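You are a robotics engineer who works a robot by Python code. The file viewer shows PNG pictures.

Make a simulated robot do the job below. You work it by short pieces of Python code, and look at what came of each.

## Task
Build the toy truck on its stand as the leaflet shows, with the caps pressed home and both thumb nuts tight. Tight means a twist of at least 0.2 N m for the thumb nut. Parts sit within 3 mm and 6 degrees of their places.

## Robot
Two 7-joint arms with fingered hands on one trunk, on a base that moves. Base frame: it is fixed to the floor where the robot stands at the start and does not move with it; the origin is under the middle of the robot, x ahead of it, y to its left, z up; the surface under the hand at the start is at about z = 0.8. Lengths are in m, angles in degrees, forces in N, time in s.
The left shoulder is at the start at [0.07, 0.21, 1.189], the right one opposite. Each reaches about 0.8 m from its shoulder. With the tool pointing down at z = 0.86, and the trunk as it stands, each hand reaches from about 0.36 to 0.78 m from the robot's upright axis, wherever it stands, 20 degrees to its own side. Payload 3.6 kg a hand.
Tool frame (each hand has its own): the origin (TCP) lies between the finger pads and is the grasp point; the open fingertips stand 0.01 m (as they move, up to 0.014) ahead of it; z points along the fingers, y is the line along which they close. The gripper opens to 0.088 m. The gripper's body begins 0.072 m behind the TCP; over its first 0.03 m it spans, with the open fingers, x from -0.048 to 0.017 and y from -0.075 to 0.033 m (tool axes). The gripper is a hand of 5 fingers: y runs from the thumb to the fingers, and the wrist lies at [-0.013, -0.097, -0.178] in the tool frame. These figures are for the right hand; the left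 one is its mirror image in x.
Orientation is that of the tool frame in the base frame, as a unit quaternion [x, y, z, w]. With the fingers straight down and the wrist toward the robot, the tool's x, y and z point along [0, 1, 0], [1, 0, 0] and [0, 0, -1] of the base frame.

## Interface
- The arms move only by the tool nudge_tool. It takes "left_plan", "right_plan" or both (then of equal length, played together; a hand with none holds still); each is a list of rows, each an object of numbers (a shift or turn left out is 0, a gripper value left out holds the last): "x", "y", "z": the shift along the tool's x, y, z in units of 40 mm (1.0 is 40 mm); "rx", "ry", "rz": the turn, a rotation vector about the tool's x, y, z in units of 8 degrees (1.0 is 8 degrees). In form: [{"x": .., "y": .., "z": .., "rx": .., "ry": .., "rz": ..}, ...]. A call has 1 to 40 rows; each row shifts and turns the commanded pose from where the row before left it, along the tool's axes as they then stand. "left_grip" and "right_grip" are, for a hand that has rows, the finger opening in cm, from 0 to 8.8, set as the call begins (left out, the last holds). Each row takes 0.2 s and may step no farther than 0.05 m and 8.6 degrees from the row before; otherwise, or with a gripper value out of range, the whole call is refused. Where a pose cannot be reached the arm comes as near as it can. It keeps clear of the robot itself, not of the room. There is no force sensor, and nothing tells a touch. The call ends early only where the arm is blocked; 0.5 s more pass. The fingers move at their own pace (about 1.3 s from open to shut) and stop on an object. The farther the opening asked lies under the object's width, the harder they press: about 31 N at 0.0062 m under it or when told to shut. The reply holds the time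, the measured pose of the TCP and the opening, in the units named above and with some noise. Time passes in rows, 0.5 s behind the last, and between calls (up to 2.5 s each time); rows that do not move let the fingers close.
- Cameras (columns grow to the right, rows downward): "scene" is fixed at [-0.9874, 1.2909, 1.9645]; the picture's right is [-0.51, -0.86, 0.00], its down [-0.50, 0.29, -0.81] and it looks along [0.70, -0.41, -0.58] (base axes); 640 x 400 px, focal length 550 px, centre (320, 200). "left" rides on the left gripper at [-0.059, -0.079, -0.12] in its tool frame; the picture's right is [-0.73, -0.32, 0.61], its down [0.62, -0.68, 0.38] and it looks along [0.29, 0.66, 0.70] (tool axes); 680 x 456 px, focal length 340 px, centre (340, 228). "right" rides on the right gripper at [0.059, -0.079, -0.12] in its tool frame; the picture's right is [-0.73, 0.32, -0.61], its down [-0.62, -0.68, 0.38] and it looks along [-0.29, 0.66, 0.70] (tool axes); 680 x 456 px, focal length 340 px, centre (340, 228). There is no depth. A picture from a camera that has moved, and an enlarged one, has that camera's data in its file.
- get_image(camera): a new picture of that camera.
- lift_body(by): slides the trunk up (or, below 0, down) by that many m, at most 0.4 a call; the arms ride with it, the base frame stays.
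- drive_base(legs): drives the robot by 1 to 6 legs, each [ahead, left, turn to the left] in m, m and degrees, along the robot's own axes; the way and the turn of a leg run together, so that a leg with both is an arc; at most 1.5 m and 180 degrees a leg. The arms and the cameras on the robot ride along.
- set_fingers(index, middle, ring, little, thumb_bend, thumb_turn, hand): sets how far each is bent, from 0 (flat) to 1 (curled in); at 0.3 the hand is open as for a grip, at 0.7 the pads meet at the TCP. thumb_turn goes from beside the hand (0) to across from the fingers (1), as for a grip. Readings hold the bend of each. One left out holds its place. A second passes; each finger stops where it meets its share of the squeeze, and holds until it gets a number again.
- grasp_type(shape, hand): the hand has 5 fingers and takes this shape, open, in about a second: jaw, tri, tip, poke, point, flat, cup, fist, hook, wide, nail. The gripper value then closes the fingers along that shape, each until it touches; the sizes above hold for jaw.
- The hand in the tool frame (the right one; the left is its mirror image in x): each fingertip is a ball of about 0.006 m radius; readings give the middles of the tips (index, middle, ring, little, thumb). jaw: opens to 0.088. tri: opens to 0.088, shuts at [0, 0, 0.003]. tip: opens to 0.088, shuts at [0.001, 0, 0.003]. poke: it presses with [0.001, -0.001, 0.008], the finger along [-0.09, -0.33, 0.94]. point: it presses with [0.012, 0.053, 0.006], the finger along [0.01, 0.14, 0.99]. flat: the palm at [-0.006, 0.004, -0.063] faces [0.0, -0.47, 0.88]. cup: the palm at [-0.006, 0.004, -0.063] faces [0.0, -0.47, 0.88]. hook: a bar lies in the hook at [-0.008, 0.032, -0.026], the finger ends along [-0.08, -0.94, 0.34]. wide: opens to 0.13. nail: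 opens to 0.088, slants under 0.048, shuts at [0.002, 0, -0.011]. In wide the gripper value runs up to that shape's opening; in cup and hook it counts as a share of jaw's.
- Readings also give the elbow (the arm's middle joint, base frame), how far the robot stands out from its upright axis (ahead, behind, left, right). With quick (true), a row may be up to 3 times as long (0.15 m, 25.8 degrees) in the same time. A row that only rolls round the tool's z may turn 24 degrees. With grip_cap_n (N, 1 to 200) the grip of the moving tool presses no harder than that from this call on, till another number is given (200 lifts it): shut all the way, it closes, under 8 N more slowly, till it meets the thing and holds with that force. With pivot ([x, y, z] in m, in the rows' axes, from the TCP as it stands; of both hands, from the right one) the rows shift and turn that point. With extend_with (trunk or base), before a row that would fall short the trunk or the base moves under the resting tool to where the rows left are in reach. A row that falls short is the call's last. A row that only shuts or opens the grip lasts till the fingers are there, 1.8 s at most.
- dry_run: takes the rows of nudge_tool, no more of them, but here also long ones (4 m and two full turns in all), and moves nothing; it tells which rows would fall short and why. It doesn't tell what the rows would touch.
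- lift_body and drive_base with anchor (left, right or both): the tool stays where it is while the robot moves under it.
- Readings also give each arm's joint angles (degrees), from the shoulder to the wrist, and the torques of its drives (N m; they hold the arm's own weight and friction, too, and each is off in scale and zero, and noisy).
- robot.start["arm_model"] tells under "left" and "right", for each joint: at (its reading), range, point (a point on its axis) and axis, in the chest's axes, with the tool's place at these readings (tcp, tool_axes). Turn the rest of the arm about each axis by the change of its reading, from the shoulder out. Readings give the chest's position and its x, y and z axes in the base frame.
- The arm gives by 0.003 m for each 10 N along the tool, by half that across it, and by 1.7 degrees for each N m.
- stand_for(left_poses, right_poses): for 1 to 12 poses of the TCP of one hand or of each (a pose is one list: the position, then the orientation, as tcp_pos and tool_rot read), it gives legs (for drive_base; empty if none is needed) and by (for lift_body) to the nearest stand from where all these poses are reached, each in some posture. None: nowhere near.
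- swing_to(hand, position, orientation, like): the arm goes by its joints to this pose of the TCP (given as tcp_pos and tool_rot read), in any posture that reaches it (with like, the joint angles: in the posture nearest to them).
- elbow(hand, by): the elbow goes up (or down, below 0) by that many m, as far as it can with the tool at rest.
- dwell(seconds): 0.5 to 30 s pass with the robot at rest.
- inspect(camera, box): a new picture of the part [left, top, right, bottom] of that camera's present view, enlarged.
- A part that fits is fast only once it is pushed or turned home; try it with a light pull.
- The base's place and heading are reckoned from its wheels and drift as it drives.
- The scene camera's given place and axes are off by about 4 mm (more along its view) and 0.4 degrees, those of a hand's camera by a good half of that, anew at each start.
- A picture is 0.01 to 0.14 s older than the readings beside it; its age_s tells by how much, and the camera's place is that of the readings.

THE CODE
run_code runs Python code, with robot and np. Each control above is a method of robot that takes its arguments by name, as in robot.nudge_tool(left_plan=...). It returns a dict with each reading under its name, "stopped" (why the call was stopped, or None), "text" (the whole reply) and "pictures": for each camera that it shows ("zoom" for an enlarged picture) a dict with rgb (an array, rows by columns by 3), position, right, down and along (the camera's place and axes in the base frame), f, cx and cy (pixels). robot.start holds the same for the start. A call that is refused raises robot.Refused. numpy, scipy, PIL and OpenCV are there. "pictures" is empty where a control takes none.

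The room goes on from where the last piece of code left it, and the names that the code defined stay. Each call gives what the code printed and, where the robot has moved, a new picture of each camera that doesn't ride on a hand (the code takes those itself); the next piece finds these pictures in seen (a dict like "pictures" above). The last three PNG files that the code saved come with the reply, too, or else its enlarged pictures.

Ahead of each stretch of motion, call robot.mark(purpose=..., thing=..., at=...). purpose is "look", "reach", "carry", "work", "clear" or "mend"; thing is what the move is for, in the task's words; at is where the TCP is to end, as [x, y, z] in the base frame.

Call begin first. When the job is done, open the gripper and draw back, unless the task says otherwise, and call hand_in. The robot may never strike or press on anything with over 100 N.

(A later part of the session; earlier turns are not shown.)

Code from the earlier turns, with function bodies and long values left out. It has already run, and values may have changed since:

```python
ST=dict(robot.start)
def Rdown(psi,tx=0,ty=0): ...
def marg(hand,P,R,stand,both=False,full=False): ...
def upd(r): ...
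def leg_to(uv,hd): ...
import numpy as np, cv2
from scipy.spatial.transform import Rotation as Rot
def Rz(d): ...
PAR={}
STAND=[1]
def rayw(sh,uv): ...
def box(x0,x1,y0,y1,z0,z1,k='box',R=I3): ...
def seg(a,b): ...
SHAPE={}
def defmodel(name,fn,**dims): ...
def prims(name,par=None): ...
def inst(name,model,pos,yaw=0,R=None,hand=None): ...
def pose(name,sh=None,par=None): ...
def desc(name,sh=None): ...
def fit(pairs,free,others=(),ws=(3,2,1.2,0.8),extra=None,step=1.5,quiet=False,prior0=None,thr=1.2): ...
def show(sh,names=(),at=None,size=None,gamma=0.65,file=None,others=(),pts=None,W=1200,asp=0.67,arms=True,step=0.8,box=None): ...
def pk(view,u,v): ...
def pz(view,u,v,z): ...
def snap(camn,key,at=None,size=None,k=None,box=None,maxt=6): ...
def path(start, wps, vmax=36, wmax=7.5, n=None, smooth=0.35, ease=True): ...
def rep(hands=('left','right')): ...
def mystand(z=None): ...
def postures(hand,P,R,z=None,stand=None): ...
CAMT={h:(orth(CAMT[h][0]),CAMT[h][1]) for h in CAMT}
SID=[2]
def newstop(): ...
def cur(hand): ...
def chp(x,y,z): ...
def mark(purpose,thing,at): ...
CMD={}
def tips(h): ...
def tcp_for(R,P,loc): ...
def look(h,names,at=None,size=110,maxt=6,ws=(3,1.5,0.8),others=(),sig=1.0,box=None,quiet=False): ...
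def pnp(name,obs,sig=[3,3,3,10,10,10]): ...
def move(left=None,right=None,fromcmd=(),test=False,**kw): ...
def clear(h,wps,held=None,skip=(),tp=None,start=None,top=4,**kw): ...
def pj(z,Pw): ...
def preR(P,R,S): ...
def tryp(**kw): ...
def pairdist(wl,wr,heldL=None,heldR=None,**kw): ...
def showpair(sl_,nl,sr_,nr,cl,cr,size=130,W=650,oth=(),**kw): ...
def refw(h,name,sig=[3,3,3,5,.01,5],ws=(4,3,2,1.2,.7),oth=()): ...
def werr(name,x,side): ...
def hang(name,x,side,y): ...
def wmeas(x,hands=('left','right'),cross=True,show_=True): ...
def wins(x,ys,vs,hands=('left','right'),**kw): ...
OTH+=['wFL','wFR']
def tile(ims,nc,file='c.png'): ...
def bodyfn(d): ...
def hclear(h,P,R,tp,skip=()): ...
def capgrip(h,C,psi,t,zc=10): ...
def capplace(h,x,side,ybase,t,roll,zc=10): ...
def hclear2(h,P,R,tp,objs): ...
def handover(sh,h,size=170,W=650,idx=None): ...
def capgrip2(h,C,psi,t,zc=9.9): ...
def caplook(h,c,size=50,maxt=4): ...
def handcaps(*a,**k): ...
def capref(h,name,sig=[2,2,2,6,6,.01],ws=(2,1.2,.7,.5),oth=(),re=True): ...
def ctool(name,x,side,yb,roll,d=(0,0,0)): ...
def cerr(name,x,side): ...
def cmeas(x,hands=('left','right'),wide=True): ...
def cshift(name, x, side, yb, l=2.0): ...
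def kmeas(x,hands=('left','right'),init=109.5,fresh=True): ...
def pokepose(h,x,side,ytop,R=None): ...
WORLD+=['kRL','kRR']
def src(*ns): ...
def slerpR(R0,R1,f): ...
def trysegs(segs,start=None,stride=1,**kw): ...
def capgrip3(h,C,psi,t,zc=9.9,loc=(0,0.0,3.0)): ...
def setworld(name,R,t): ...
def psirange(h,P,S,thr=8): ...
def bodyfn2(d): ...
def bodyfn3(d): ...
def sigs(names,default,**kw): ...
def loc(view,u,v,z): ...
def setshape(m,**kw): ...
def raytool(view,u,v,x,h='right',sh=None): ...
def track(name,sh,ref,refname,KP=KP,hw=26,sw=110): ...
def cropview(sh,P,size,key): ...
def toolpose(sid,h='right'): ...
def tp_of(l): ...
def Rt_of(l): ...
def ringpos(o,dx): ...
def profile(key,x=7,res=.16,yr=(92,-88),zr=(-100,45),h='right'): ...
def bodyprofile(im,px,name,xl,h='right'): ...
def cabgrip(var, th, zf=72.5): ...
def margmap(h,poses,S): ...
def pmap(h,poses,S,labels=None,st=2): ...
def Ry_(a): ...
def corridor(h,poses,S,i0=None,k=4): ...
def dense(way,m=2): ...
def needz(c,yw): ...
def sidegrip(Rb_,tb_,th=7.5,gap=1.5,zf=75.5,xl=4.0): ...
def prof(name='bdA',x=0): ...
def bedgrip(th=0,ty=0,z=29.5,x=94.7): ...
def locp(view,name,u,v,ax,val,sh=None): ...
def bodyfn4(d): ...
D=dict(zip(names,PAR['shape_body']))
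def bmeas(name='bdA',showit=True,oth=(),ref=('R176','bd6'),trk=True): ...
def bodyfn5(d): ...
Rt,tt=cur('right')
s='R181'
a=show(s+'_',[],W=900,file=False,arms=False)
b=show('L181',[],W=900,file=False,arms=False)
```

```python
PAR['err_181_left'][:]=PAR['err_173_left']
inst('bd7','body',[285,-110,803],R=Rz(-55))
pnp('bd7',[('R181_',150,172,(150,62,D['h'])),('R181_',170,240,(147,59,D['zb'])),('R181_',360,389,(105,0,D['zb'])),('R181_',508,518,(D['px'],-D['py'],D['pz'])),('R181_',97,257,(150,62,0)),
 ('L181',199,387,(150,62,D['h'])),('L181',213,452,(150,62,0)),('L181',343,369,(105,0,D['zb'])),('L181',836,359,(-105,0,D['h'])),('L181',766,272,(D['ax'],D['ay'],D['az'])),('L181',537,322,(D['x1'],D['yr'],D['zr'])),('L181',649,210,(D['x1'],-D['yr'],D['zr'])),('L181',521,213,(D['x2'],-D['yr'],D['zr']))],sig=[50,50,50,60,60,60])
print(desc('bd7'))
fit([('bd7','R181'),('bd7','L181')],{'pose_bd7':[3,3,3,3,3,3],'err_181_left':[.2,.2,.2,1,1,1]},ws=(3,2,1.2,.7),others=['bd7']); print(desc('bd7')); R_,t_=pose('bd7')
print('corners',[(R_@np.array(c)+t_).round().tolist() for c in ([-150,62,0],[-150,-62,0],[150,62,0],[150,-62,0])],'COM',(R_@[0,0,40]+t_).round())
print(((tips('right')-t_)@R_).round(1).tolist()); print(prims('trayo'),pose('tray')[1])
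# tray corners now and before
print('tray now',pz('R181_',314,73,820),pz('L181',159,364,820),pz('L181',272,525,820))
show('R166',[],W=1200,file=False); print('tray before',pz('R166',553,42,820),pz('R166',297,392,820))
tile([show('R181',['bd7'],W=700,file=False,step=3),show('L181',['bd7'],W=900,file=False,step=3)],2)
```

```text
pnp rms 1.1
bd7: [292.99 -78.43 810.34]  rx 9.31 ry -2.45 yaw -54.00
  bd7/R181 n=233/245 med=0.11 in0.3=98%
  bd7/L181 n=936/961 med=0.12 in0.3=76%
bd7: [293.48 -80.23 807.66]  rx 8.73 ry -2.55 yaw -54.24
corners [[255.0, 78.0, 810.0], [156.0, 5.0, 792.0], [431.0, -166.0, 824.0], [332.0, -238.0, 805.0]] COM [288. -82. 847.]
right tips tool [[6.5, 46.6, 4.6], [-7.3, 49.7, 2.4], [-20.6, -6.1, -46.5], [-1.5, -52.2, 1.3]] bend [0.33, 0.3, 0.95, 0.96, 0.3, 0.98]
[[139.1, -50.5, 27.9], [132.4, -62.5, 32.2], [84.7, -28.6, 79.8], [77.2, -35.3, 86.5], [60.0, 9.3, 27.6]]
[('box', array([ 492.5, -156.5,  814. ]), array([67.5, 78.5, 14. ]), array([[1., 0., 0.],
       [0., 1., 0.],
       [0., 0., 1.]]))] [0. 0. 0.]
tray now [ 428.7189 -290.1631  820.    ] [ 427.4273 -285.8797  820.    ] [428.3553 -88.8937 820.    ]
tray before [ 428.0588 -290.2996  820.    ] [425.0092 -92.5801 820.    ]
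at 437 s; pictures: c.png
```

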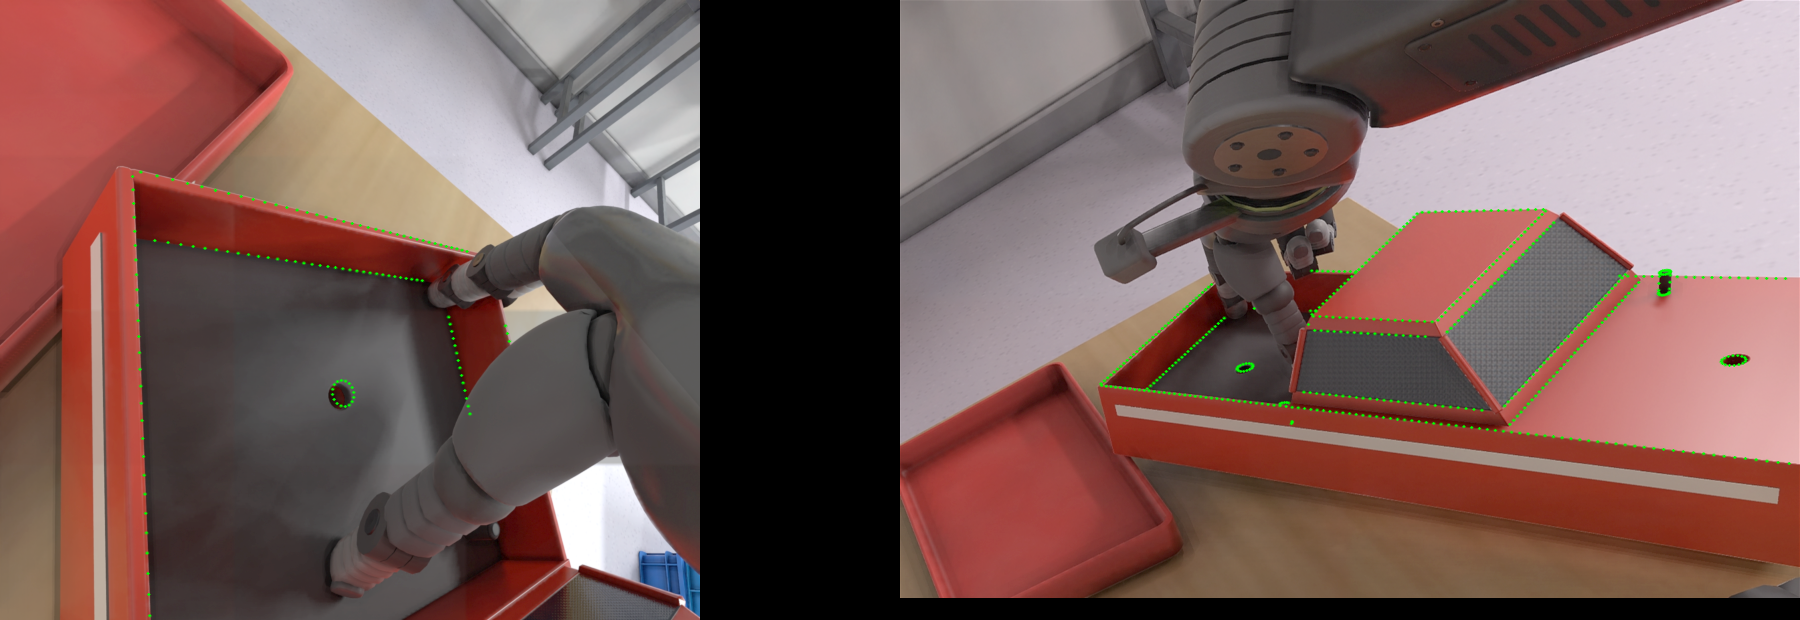

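```python
Rt,tt=cur('right'); P=Rt@[0,50,-10]+tt
snap('right','R181z',at=P,size=60,maxt=4); snap('left','L181z',at=P,size=90,maxt=4)
tp=np.array(ST['right_fingertips'])*1000@Rt.T+tt
tile([show('R181z',[],at=P,size=75,W=750,asp=.9,file=False,arms=False,pts=list(tp[:2])),show('L181z',[],at=P,size=100,W=750,asp=.9,file=False,arms=False,pts=list(tp[[0,1,4]]))],2)
```

```text
at 437 s; pictures: c.png
```

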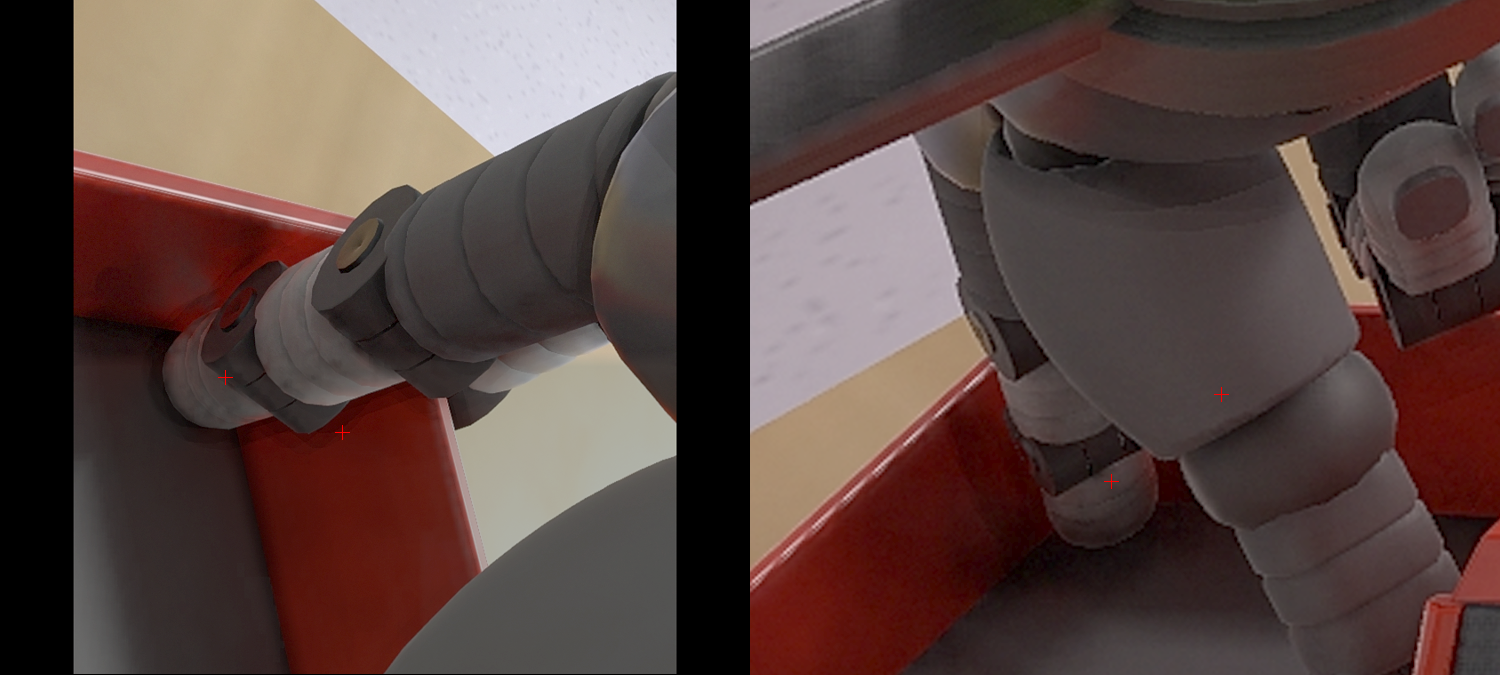

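```python
TJ=np.array([[5,49,2],[-9,50,3],[-23,50,0],[-36,48,-16],[0,-50,1.]])
def sidepose(h,th=60,ph=10,yw=0,x=0,z=28,gap=0):
    # tool pose in the body's frame with the middle fingertip against the side wall
    s=1 if h=='left' else -1; R=Rz(-s*yw)@Ry_(-ph)@Rdown(90*s,th,0); m=TJ[1]*[-s,1,1]
    return tcp_for(R,[x,s*(61.9+5.5+gap),z],m),R
for h in('left','right'):
    P,R=sidepose(h); s=1 if h=='left' else -1; print(h,P.round(1),((TJ*[-s,1,1])@R.T+P).round(1).tolist(),'wrist',(R@[13*s,-97,-178]+P).round(),'cam',(R@CAMT[h][1]+P).round())
for d in (360,400,440):
  for th in (50,60,70):
    o=[]
    for ph in (0,15,30):
        P,R=sidepose('right',th,ph); o.append([int(marg('right',(P+[d,0,zb])/1000,R,(0,0,zc,0))) for zb,zc in((800,1.24),(955,1.395),(889,1.395),(800,1.31))])
    print(d,th,o)
P,R=sidepose('right',60,15); print(postures('right',P+[400,0,800],R,stand=(0,0,1.24,0)))
snap('scene','S181',box=[300,180,560,400],maxt=4); show('S181',[],W=1100,file='c',arms=False); None
```

```text
left [ 1.1 45.  73.7] [[13.6, 67.8, 31.8], [-0.0, 67.4, 28.0], [-14.0, 70.0, 27.0], [-28.5, 82.9, 34.4], [-6.3, 19.1, 115.8]] wrist [-42. 151. 242.] cam [ 37. 110. 211.]
right [  1.1 -45.   73.7] [[13.6, -67.8, 31.8], [-0.0, -67.4, 28.0], [-14.0, -70.0, 27.0], [-28.5, -82.9, 34.4], [-6.3, -19.1, 115.8]] wrist [ -42. -151.  242.] cam [  37. -110.  211.]
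360 50 [[5, 5, 10, 10], [15, 15, 14, 14], [11, 11, 16, 17]]
360 60 [[14, 14, 20, 21], [15, 15, 20, 21], [11, 11, 23, 24]]
360 70 [[25, 25, 32, 32], [18, 18, 29, 30], [14, 14, 26, 27]]
400 50 [[9, 9, 13, 13], [13, 13, 13, 13], [17, 17, 19, 19]]
400 60 [[18, 18, 23, 24], [16, 16, 22, 22], [17, 17, 28, 28]]
400 70 [[29, 29, 35, 36], [25, 25, 34, 35], [20, 20, 32, 32]]
440 50 [[14, 14, 18, 18], [9, 9, 15, 15], [17, 17, 18, 18]]
440 60 [[23, 23, 28, 29], [18, 18, 25, 26], [22, 22, 30, 30]]
440 70 [[35, 35, 42, 43], [29, 29, 37, 37], [26, 26, 38, 39]]
m16 q[32, 45, -65, 121, 43, -65, 154] el[203, -409, 1047]
      m10 q[92, 36, -136, 121, 34, -32, -156] el[330, -373, 1227]
      m22 q[82, 42, -123, 121, -139, 39, 9] el[307, -399, 1189]
at 437 s; pictures: c.png
```

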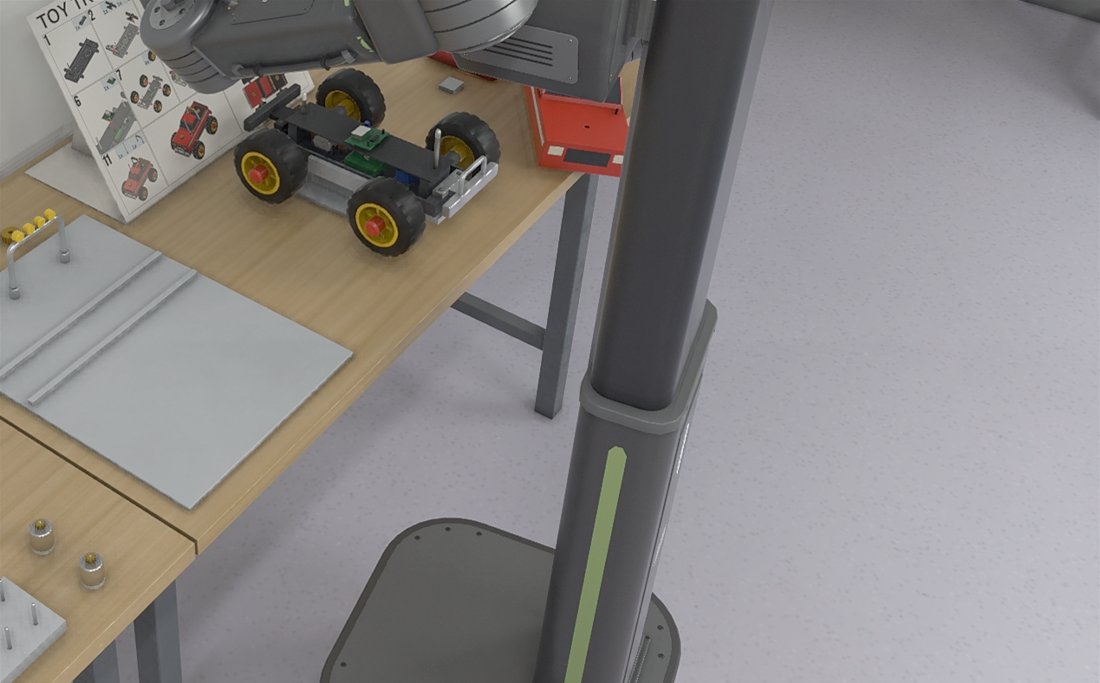

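```python
Rt,tt=cur('right'); mark('mend','red body',tt+[0,0,85])
upd(robot.set_fingers(hand='right',middle=0.08)); newstop(); tips('right')
move(right=[(CMD['right'][1]+[0,0,12],CMD['right'][0],4),(tt+[0,0,85],Rt,16)],fromcmd=['right'])
s='R%d'%SID[0]; sl='L%d'%SID[0]; snap('right',s,box=[0,100,520,456],maxt=9); snap('left',sl,at=[290,-80,850],size=380,maxt=6); PAR['err_%d_left'%SID[0]][:]=PAR['err_173_left']
tile([show(s,['bd7'],W=800,file=False,step=3),show(sl,['bd7'],W=900,file=False,step=3)],2)
```

```text
right tips tool [[5.7, 47.1, 3.0], [-7.0, 79.1, -8.5], [-20.6, -6.1, -46.5], [-1.3, -49.6, 1.2]] bend [0.33, 0.09, 0.95, 0.96, 0.3, 0.98]
right rows 10 at [ 328.4 -177.6  925.6] off [ 0.2 -0.6  1.3] deg [ 0.38 -0.02  0.01] w 82.2 q [-17.6, 12.4, 57.9, 93.9, -7.4, -73.2, 56.3]
stop 183 t 440.3 chest z 1.3967
at 440 s; pictures: scene, c.png
```

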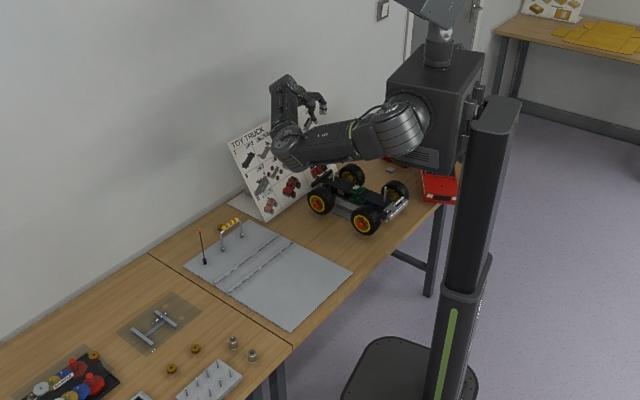

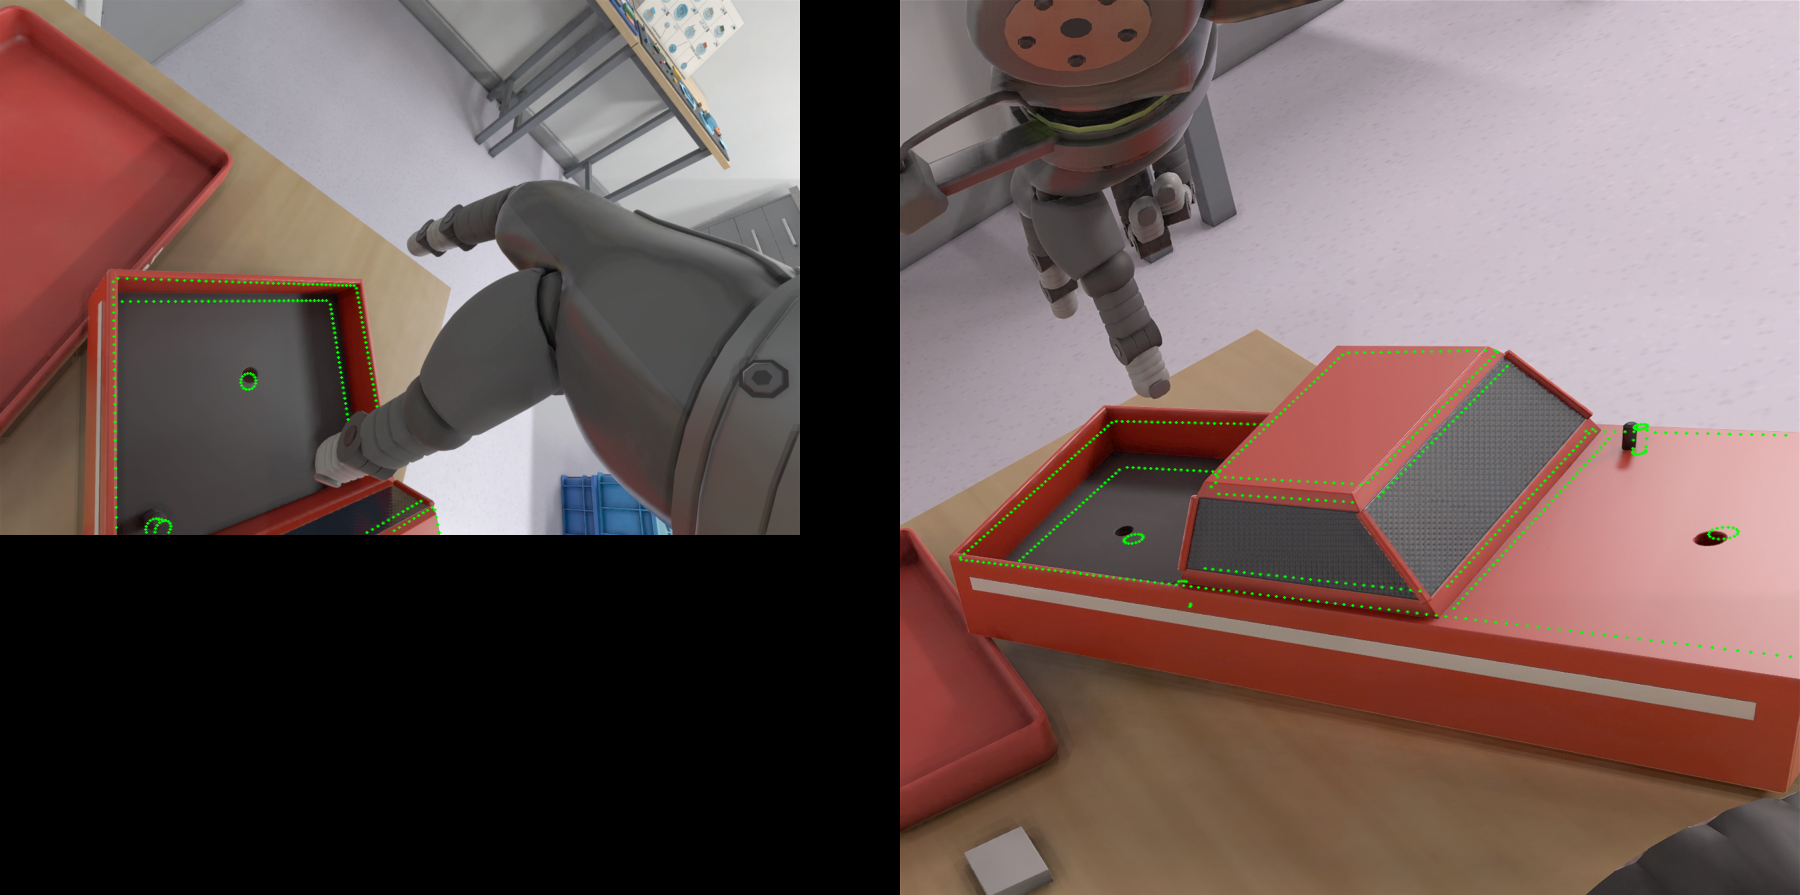

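```python
pnp('bd7',[(s,108,270,(150,62,D['h'])),(s,362,281,(150,-62,D['h'])),(s,249,375,(105,0,D['zb'])),(sl,50,555,(150,62,D['h'])),(sl,206,406,(150,-62,D['h'])),(sl,224,531,(105,0,D['zb'])),(sl,811,538,(-105,0,D['h'])),(sl,438,346,(D['x2'],-D['yr'],D['zr'])),(sl,589,347,(D['x1'],-D['yr'],D['zr'])),(sl,454,493,(D['x1'],D['yr'],D['zr'])),(sl,70,632,(150,62,0)),(sl,888,792,(-150,62,0))],sig=[50,50,50,60,60,60])
BD=dict(zip(SHAPE['body'],[float(x) for x in PAR['shape_body']])); BD.update(z0=0.0,s0=32.0,s1=38.0)
def bodyfn6(d):
    S=lambda a,b: seg(np.array(a,float),np.array(b,float)); o=bodyfn5(d)+[box(d.xf+.4,d.xr-.4,-d.y+.4,d.y-.4,d.z0+.4,d.zb-2,'obox'),box(d.xf+.4,d.xc-.4,-d.y+.4,d.y-.4,d.z0+.4,d.h-.4,'obox')]
    for s_ in(-1,1): o+=[S([d.xf+2,s_*d.y,d.z0],[d.xr-2,s_*d.y,d.z0])]+[S([-135,s_*(d.y+.2),z],[135,s_*(d.y+.2),z]) for z in (d.s0,d.s1)]
    return o+[S([d.xf,-d.y+2,d.z0],[d.xf,d.y-2,d.z0])]
defmodel('body',bodyfn6,**BD); names=SHAPE['body']
print([locp(sl,'bd7',u,v,1,62) for u,v in ((72,578),(72,588),(853,703),(853,719))])
snap('left',sl+'b',at=[230,0,840],size=200,maxt=4)
fit([('bd7',s),('bd7',sl),('bd7',sl+'b')],{'pose_bd7':[3,3,3,3,3,3],'err_%d_left'%SID[0]:[.2,.2,.2,2,2,2],'shape_body':sigs(names,.001,z0=1,s0=3,s1=3)},ws=(3,2,1.2,.7),others=['bd7']); print(desc('bd7'),PAR['shape_body'][-3:].round(2)); R_,t_=pose('bd7')
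print('corners',[(R_@np.array(c)+t_).round().tolist() for c in ([-150,62,0],[-150,-62,0],[150,62,0],[150,-62,0])])
a=show(sl,['bd7'],W=900,file=False,step=3); snap('scene','S183',box=[340,60,520,220],maxt=2); b=show('S183',[],W=800,file=False,arms=False); tile([a,b],2)
```

```text
pnp rms 0.3
[array([140.42,  62.  ,  33.6 ]), array([141.85,  62.  ,  27.63]), array([-139.02,   62.  ,   32.81]), array([-139.58,   62.  ,   26.52])]
  bd7/R183 n=555/576 med=0.08 in0.3=88%
  bd7/L183 n=1589/1612 med=0.06 in0.3=84%
  bd7/L183b n=725/733 med=0.04 in0.3=87%
bd7: [296.   -82.46 809.17]  rx 5.85 ry -4.13 yaw -54.97 [-1.39 33.73 33.73]
corners [[260.0, 76.0, 805.0], [160.0, 4.0, 792.0], [432.0, -169.0, 826.0], [332.0, -241.0, 814.0]]
at 440 s; pictures: c.png
```

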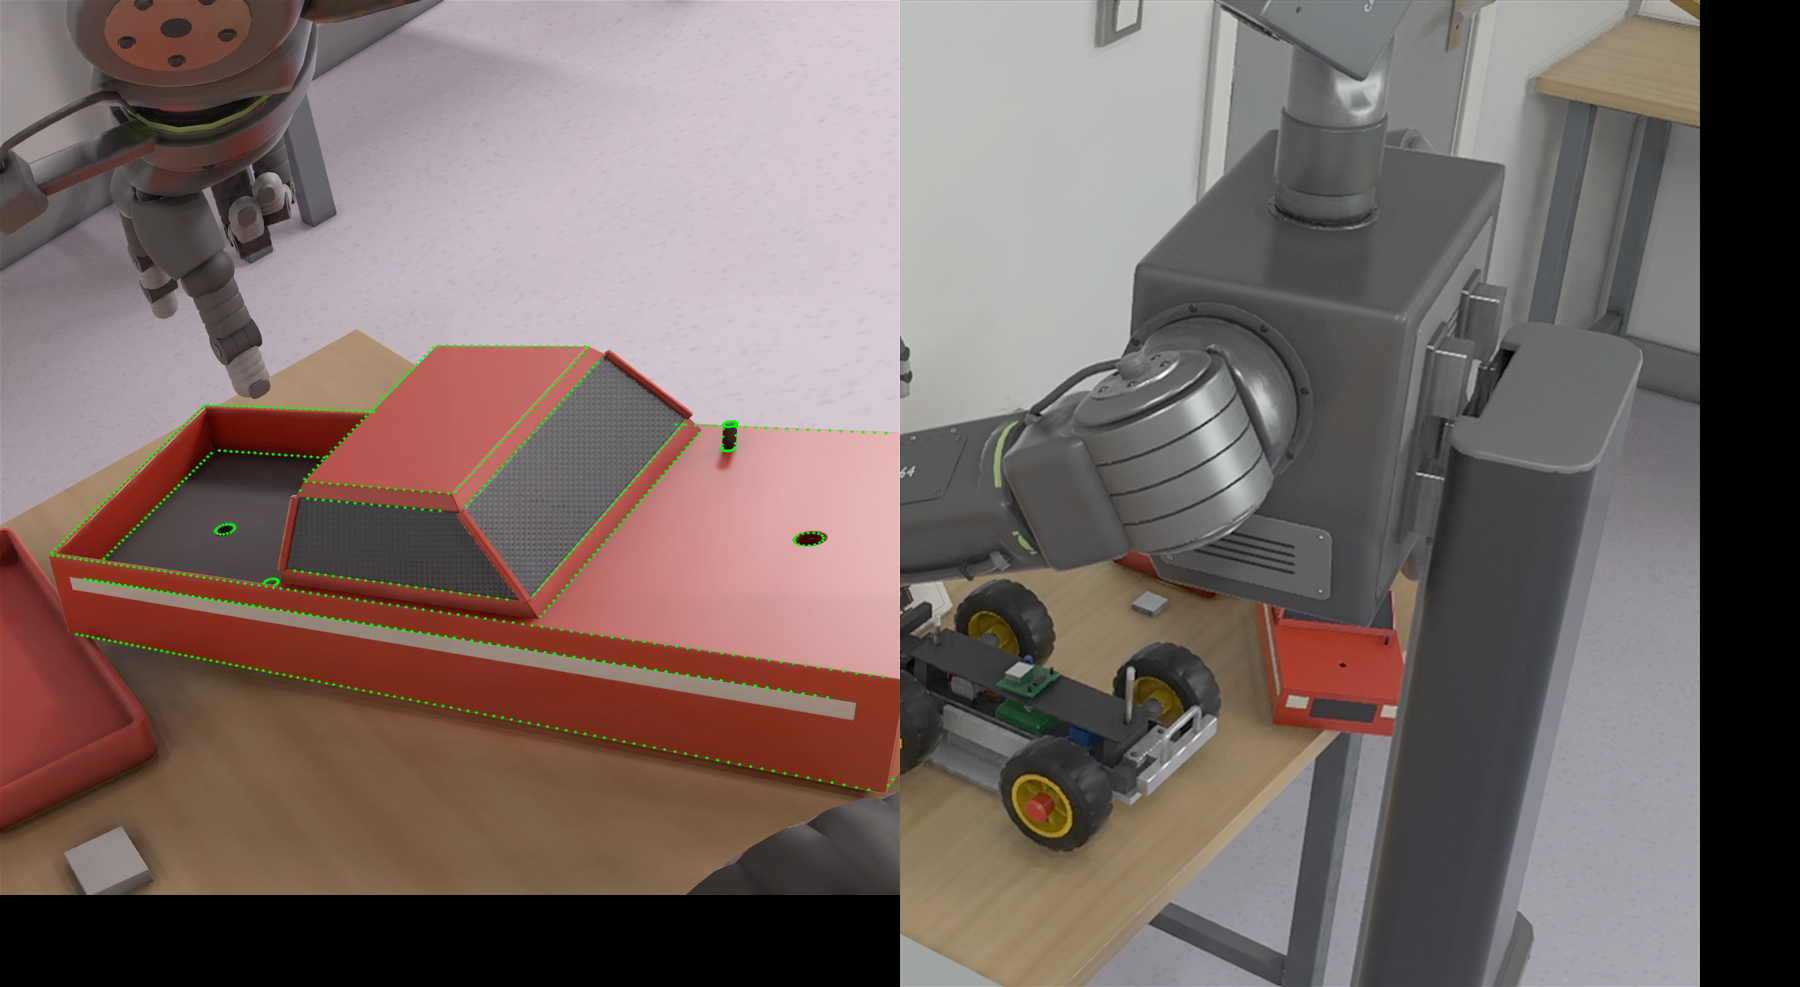

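```python
setshape('body',s0=27.4,s1=33.6,z0=-1.0)
fit([('bd7',s),('bd7',sl),('bd7',sl+'b')],{'pose_bd7':[3,3,3,3,3,3],'err_%d_left'%SID[0]:[.2,.2,.2,2,2,2],'shape_body':sigs(names,.001,z0=1,s0=1,s1=1)},ws=(1.5,1,.7),others=['bd7']); print(desc('bd7'),PAR['shape_body'][-3:].round(2)); D=dict(zip(names,PAR['shape_body']))
S0=mystand(); Rh=Rz(S0[3]); c0=np.array(S0[:3])*1000
for nm,(u,v) in (('top rear',(505,315)),('bot rear',(470,622)),('top front',(238,265)),('bot front',(240,562))):
    sh_,uv=pk('S183',u,v); t0,d=rayw(sh_,uv); t0=Rh.T@(t0-c0); d=Rh.T@d; print(nm,(t0+d*(135-t0[1])/d[1]).round())
print('nut reach: u, z -> left nut2, right nut1 ; roll, aerial')
for u in (0.0,0.03,0.06):
  for v in (0.262,):
    for z in (1.08,1.14,1.2):
        S=(u,v,z,0)
        bl=max((int(marg('left',np.array([729,627,809])/1000,Rdown(p),S)),p) for p in range(-90,91,15)); br=max((int(marg('right',np.array([769,21,809])/1000,Rdown(p),S)),p) for p in range(-90,91,15))
        print(u,z,bl,br,max((int(marg('left',np.array([639,662,878])/1000,Rdown(p),S)),p) for p in range(-90,91,15)),max((int(marg('left',np.array([639,783,830])/1000,Rdown(p),S)),p) for p in range(-90,91,15)))
for u in (0.0,0.03,0.06):
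    for z in (1.3,1.4):
        S=(u,.262,z,0); print(u,z,{h[0]+nm:psirange(h,P,S) for h in('left','right') for nm,P in (('F',(314,262,942)),('R',(524,262,916)))})
```

```text
bd7/R183 n=552/576 med=0.08 in0.3=88%
  bd7/L183 n=1586/1612 med=0.05 in0.3=84%
  bd7/L183b n=725/733 med=0.04 in0.3=86%
bd7: [296.07 -82.43 809.14]  rx 5.74 ry -4.14 yaw -54.99 [-1.41 26.11 33.73]
top rear [-41. 135.  76.]
bot rear [ -48.  135. -128.]
top front [120. 135.  76.]
bot front [ 104.  135. -125.]
nut reach: u, z -> left nut2, right nut1 ; roll, aerial
0.0 1.08 (31, 15) (-13, -15) (36, 0) (39, 15)
0.0 1.14 (-4, 30) (-25, -15) (40, 0) (42, 15)
0.0 1.2 (-22, 30) (-43, -15) (45, -15) (35, 30)
0.03 1.08 (41, 0) (36, 0) (34, 0) (39, 0)
0.03 1.14 (41, 15) (26, -15) (41, -15) (45, 0)
0.03 1.2 (28, 15) (-15, -15) (46, -15) (46, 30)
0.06 1.08 (42, -15) (41, 15) (35, -15) (40, 0)
0.06 1.14 (46, 0) (42, 15) (41, -15) (46, 0)
0.06 1.2 (46, 15) (35, -15) (47, -15) (51, 0)
0.0 1.3 {'lF': (195, 135), 'lR': (165, -120), 'rF': (195, 30), 'rR': (165, -45)}
0.0 1.4 {'lF': (240, 135), 'lR': (150, -105), 'rF': (240, -15), 'rR': (150, -45)}
0.03 1.3 {'lF': (165, 135), 'lR': (180, -135), 'rF': (165, 60), 'rR': (180, -45)}
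0.03 1.4 {'lF': (240, 135), 'lR': (165, -120), 'rF': (240, -15), 'rR': (165, -45)}
0.06 1.3 {'lF': (150, 120), 'lR': (180, -150), 'rF': (150, 90), 'rR': (180, -30)}
0.06 1.4 {'lF': (255, 135), 'lR': (165, -135), 'rF': (255, -30), 'rR': (165, -30)}
at 440 s; pictures: none, as the robot has not moved
```

```python
Rb_,tb_=pose('bd7'); dF=376; hdP=-55.0; uvP=tb_[:2]-dF*np.array([np.cos(np.radians(hdP)),np.sin(np.radians(hdP))]); print(uvP.round(1))
S0=mystand()
for f in (0,.25,.5,.75,1):
    S=(S0[0]+(uvP[0]/1000-S0[0])*f+.029*4*f*(1-f),S0[1]+(uvP[1]/1000-S0[1])*f,S0[2],S0[3]+(hdP-S0[3])*f)
    print(f,[int(marg(h,cur(h)[1]/1000,cur(h)[0],S)) for h in('left','right')])
SP=(uvP[0]/1000,uvP[1]/1000,1.397,hdP); FK_=dict(th=66,ph=8,yw=4,z=29)
def form(Rb,tb,gap,**kw):
    o={}
    for h in('left','right'): P,R=sidepose(h,gap=gap,**{**FK_,**kw}); o[h]=(Rb@P+tb,Rb@R)
    return o
for h in('left','right'):
    P,R=sidepose(h,**FK_); s_=1 if h=='left' else -1; print(h,((TJ*[-s_,1,1])@R.T+P).round(1).tolist())
for z in (1.397,1.33,1.27):
    F=form(Rb_,tb_,0); print(z); 
    for h in F: print('  ',h,postures(h,*F[h],stand=(SP[0],SP[1],z,hdP)).replace('\n      ',' | '))
for zb in (965,906,889):
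    F=form(np.eye(3),np.array([419,262,zb]),0); print(zb,[postures(h,*F[h],stand=(.043,.262,1.397,0)).replace('\n      ',' | ') for h in F][1])
for h in('left','right'): print(h,postures(h,cur(h)[1],cur(h)[0],stand=SP).replace('\n      ',' | '))
print(leg_to(uvP/1000,hdP)); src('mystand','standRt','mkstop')
```

```text
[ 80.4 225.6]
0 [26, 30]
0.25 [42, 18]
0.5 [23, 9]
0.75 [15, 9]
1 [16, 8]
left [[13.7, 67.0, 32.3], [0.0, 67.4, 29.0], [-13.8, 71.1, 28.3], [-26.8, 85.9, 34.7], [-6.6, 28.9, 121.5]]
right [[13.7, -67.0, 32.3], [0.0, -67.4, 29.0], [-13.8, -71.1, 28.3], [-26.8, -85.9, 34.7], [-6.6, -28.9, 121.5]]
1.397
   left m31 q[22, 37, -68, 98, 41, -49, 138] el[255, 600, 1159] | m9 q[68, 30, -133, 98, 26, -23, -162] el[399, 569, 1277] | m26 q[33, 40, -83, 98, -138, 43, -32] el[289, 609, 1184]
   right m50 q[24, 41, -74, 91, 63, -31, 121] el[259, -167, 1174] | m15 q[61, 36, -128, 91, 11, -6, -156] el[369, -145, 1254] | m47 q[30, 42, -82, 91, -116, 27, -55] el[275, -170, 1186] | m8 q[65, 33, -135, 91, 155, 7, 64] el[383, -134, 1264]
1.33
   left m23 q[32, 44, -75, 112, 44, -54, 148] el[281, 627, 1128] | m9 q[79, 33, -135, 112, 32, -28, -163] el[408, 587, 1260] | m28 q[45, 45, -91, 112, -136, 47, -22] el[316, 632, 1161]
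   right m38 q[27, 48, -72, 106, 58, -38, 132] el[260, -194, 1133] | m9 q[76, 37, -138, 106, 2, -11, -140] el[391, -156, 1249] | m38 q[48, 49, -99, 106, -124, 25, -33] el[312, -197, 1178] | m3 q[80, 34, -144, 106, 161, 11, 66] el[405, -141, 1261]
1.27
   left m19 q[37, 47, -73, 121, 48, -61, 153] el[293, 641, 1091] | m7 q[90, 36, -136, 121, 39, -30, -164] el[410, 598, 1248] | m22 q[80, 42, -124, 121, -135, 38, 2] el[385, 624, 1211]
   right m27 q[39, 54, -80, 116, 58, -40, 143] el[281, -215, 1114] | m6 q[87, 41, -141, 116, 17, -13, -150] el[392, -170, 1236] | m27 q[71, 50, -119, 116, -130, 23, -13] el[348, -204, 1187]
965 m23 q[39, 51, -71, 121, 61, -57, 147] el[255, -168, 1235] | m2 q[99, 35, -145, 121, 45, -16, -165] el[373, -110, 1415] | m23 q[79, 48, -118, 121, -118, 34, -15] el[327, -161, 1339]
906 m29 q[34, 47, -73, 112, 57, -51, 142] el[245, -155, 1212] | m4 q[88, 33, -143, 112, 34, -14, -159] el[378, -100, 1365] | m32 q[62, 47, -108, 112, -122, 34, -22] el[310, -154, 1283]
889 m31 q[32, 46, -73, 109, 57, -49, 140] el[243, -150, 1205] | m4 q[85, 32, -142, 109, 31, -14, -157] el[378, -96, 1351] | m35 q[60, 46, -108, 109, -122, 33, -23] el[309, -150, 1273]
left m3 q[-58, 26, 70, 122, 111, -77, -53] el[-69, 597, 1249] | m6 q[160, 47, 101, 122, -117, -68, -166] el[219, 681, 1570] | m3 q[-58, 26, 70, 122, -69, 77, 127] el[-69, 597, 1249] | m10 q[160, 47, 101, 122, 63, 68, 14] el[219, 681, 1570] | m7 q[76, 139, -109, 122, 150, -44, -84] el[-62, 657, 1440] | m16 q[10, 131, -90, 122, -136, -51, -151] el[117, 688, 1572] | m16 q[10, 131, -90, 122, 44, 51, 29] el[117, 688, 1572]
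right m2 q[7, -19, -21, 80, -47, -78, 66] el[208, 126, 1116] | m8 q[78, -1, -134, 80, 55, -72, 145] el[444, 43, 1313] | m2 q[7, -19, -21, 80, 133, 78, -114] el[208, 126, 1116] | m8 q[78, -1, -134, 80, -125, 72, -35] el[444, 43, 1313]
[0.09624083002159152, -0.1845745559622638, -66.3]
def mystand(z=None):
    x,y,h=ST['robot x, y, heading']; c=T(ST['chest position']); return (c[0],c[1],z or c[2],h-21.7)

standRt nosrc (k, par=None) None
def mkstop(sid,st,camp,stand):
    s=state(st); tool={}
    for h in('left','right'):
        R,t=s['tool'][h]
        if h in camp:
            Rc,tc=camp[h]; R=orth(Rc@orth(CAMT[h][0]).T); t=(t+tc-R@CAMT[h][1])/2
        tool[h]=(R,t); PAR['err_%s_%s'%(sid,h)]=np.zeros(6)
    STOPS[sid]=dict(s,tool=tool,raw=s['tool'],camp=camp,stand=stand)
at 440 s; pictures: none, as the robot has not moved
```

```python
FK_['yw']=-4
zP=1.27; SPz=(SP[0],SP[1],zP,hdP)
Fh=form(Rz(hdP),tb_+[0,0,48],28)      # level hover at the pick stand, trunk low
pre_={h:preR(*Fh[h],SPz) for h in Fh}
for h in pre_: print(h,pre_[h][0].round(),postures(h,*pre_[h]).replace('\n      ',' | '))
RL_,tL=cur('left'); RR_,tR=cur('right'); (PL1,RL1),(PR1,RR1)=pre_['left'],pre_['right']
Rhd=Rz(11.3)
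wl=[(np.array([520,430,1130.]),Rhd@Rdown(-40,0,0)),(np.array([480,530,1090.]),Rhd@Rdown(30,30,0)),(PL1,RL1)]
wr=[(np.array([370,-100,985.]),slerpR(RR_,RR1,.3)),(np.array([440,120,1045.]),slerpR(RR_,RR1,.8)),(PR1,RR1)]
print(tryp(left=wl,right=wr,wmax=8.3)); print(pairdist(wl,wr,wmax=8.3))
pmap('left',[(P,R) for R,P in path(cur('left'),wl,n=8,ease=False)],mystand(),st=1); pmap('right',[(P,R) for R,P in path(cur('right'),wr,n=8,ease=False)],mystand(),st=1)
inst('bo','bobs',tb_,R=Rb_); WORLD.append('bo'); clear('right',wr,tp=TJ/1000); clear('left',wl,tp=TJ*[-1,1,1]/1000); WORLD.remove('bo')
```

```text
left [ 415.  569. 1061.] m16 q[28, 55, -58, 127, 57, -62, 153] el[237, 863, 1230] | m3 q[97, 48, -138, 127, 47, -25, -168] el[352, 841, 1400] | m16 q[84, 55, -122, 127, -125, 34, -2] el[325, 863, 1360]
right [ 447.  416. 1061.] m17 q[29, 54, -58, 126, 58, -62, 152] el[240, -27, 1229] | m3 q[101, 43, -144, 126, 43, -21, -161] el[365, 9, 1419] | m17 q[84, 54, -122, 126, -124, 34, -4] el[327, -27, 1359]
OK n=26 
[386, 388, 395, 403, 410, 410, 403, 389, 379, 369, 361, 349, 332, 317, 303, 290, 273, 253, 232, 211, 190, 170, 150, 132, 118, 110]
0                      .....................................0124567999999999764.20.
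1                      .........................................0123467899997643210
2                      .............................................01245688754321.
3                      ...............................................013468653210.
4                      ................................................0235754310..
5                      .............................................01346865310....
6                      ..........................................023577765320......
7                      ......................................013455321...10........
0                      23345667876532100..................01220.........1530.111112
1                      334556765321.........................011..........2432222222
2                      2334566421............................021.........2211111112
3                      122345420.............................01320......10.......00
4                      ..0123320.............................0135640...............
5                      .....011..............................013555555.............
6                      ......................................013455555430..........
7                      ......................................0134554310..01........
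clear: hand-bo 35.2 @1/60 [0.0, -50.0, 1.0]; hand-pcA 96.7 @46/60 [-23.0, 50.0, 0.0]
clear:
at 440 s; pictures: scene
```

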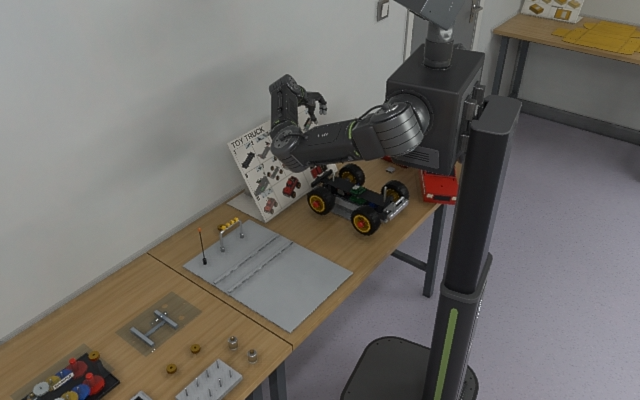

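```python
Fg=form(Rb_,tb_,0); mark('reach','red body',Fg['right'][0])
move(left=wl,right=wr,wmax=8.3)
upd(robot.grasp_type(shape='jaw',hand='left')); upd(robot.grasp_type(shape='jaw',hand='right')); newstop(); rep(); tips('left'); tips('right')
print(ST['left_fingertips'],ST['right_fingertips'],ST['left_elbow'],ST['right_elbow'])
sL=look('left',[],box=[0,0,680,456],maxt=4); sR=look('right',['ch'],at=chp(0,0,30),size=330,maxt=9,others=OTH)
tile([show(sL,['roll'],W=800,file=False),show(sR,['ch'],W=800,file=False,others=OTH,step=3)],2)
```

```text
left rows 26 at [ 414.7  567.1 1063.2] off [-0.8 -1.7  2.7] deg [ 0.03  0.33 -0.37] w 33.6 q [65.1, 57.7, -99.8, 127.0, 58.3, -44.6, 167.1]
right rows 26 at [ 444.5  417.1 1056.8] off [-2.8  1.1 -3.7] deg [-0.21 -0.08  0.25] w 82.2 q [15.0, 47.5, -42.0, 126.7, 54.3, -70.9, 145.3]
stop 184 t 447.6 chest z 1.3972
left [ 414.7  567.1 1063.1] psi 88.7 z [ 0.2948 -0.8656 -0.4049] w 82.0 q [65.1, 57.7, -99.8, 127.0, 58.3, -44.6, 167.1]
right [ 444.5  417.1 1056.7] psi -64.7 z [-0.0706  0.911  -0.4063] w 87.9 q [15.0, 47.5, -42.0, 126.7, 54.3, -70.9, 145.3]
t 449.5 chest z 1.3972
left tips tool [[-5.5, 49.3, 2.4], [8.8, 49.3, 3.2], [22.9, 50.5, 0.4], [-0.3, -50.5, 0.7]] bend [0.3, 0.3, 0.3, 0.3, 0.35, 0.97]
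right tips tool [[5.1, 50.3, 2.1], [-9.2, 50.7, 2.0], [-23.5, 42.9, 1.1], [0.4, -50.8, 1.2]] bend [0.3, 0.29, 0.36, 0.45, 0.3, 0.97]
[[-0.0055, 0.0493, 0.0024], [0.0088, 0.0493, 0.0032], [0.0229, 0.0505, 0.0004], [0.0364, 0.0486, -0.0157], [-0.0003, -0.0505, 0.0007]] [[0.0051, 0.0503, 0.0021], [-0.0092, 0.0507, 0.002], [-0.0235, 0.0429, 0.0011], [-0.036, 0.0378, -0.0118], [0.0004, -0.0508, 0.0012]] [-0.1463, 0.9232, 1.3127] [0.2529, 0.1359, 1.1882]
  ch/R185 n=696/783 med=0.28 in0.3=54%
err_185_right [ 0.   -0.01 -0.05 -0.24  0.16 -1.05]
at 449 s; pictures: scene, c.png
```

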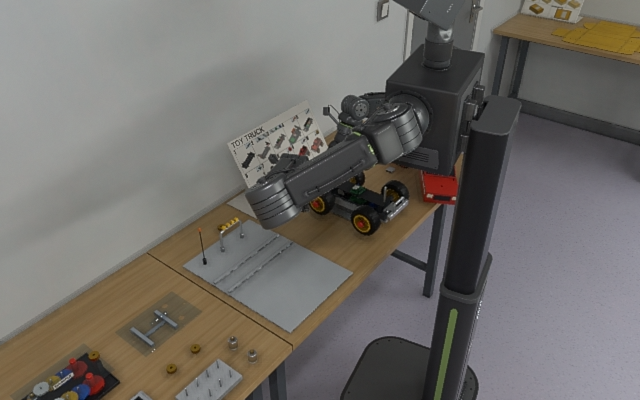

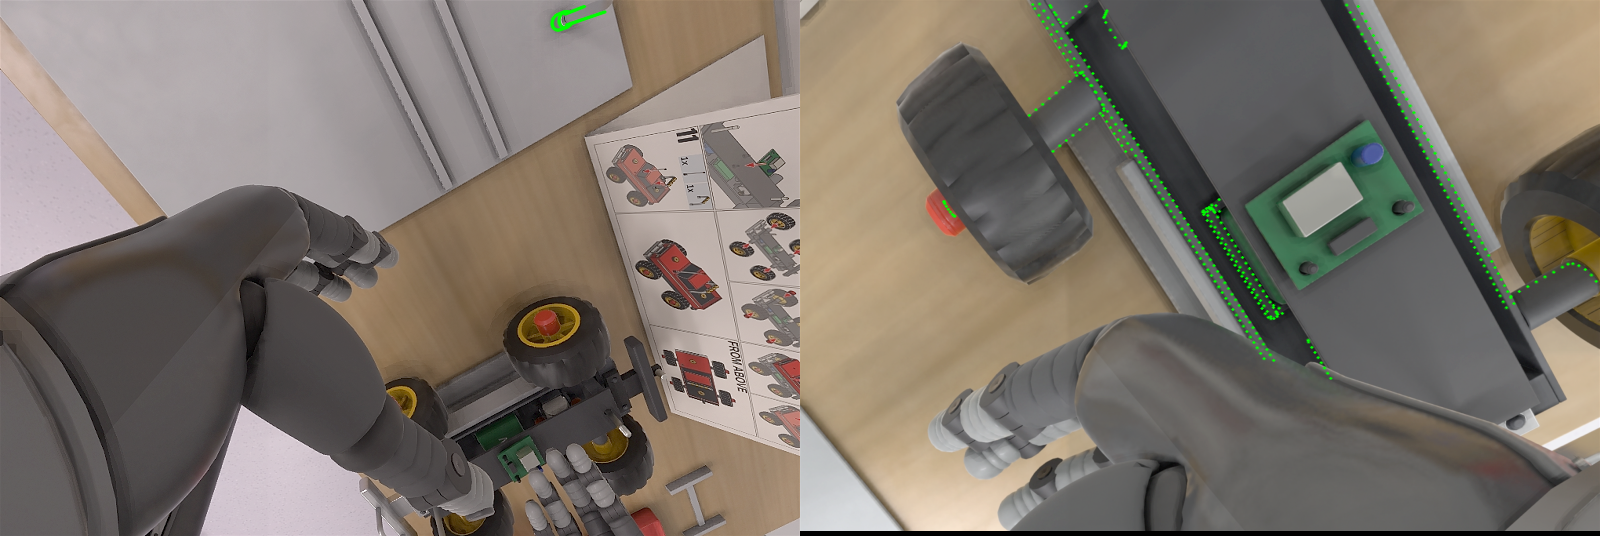

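```python
leg=leg_to(uvP/1000,hdP); print(leg)
upd(robot.drive_base(legs=[leg])); STAND[0]=4; PAR['stand4']=PAR['stand3'].copy(); newstop(); rep(); print(mystand(),PAR['stand3'])
sL='L%d'%SID[0]; sR='R%d'%SID[0]; snap('left',sL,box=[0,0,680,456],maxt=9); snap('right',sR,box=[0,0,680,456],maxt=9)
tile([show(sL,['bd7','ch'],W=900,file=False,step=3,others=OTH),show(sR,['bd7'],W=900,file=False,step=3)],2)
```

```text
[0.09624083002159152, -0.1845745559622638, -66.3]
left [ 359.2  -45.  1062.6] psi 22.6 z [-0.672  -0.6193 -0.4061] w 82.0 q [65.1, 57.6, -99.8, 127.1, 58.2, -44.7, 167.2]
right [ 235.5 -134.5 1057.4] psi -130.7 z [ 0.8053  0.4305 -0.4076] w 87.9 q [15.0, 47.5, -42.0, 126.8, 54.3, -70.9, 145.3]
t 453.0 chest z 1.3964
(np.float64(0.08150247218012224), np.float64(0.21995216986546962), np.float64(1.3964), -54.8) [-0.7385  0.6165  0.4668]
at 453 s; pictures: scene, c.png
```

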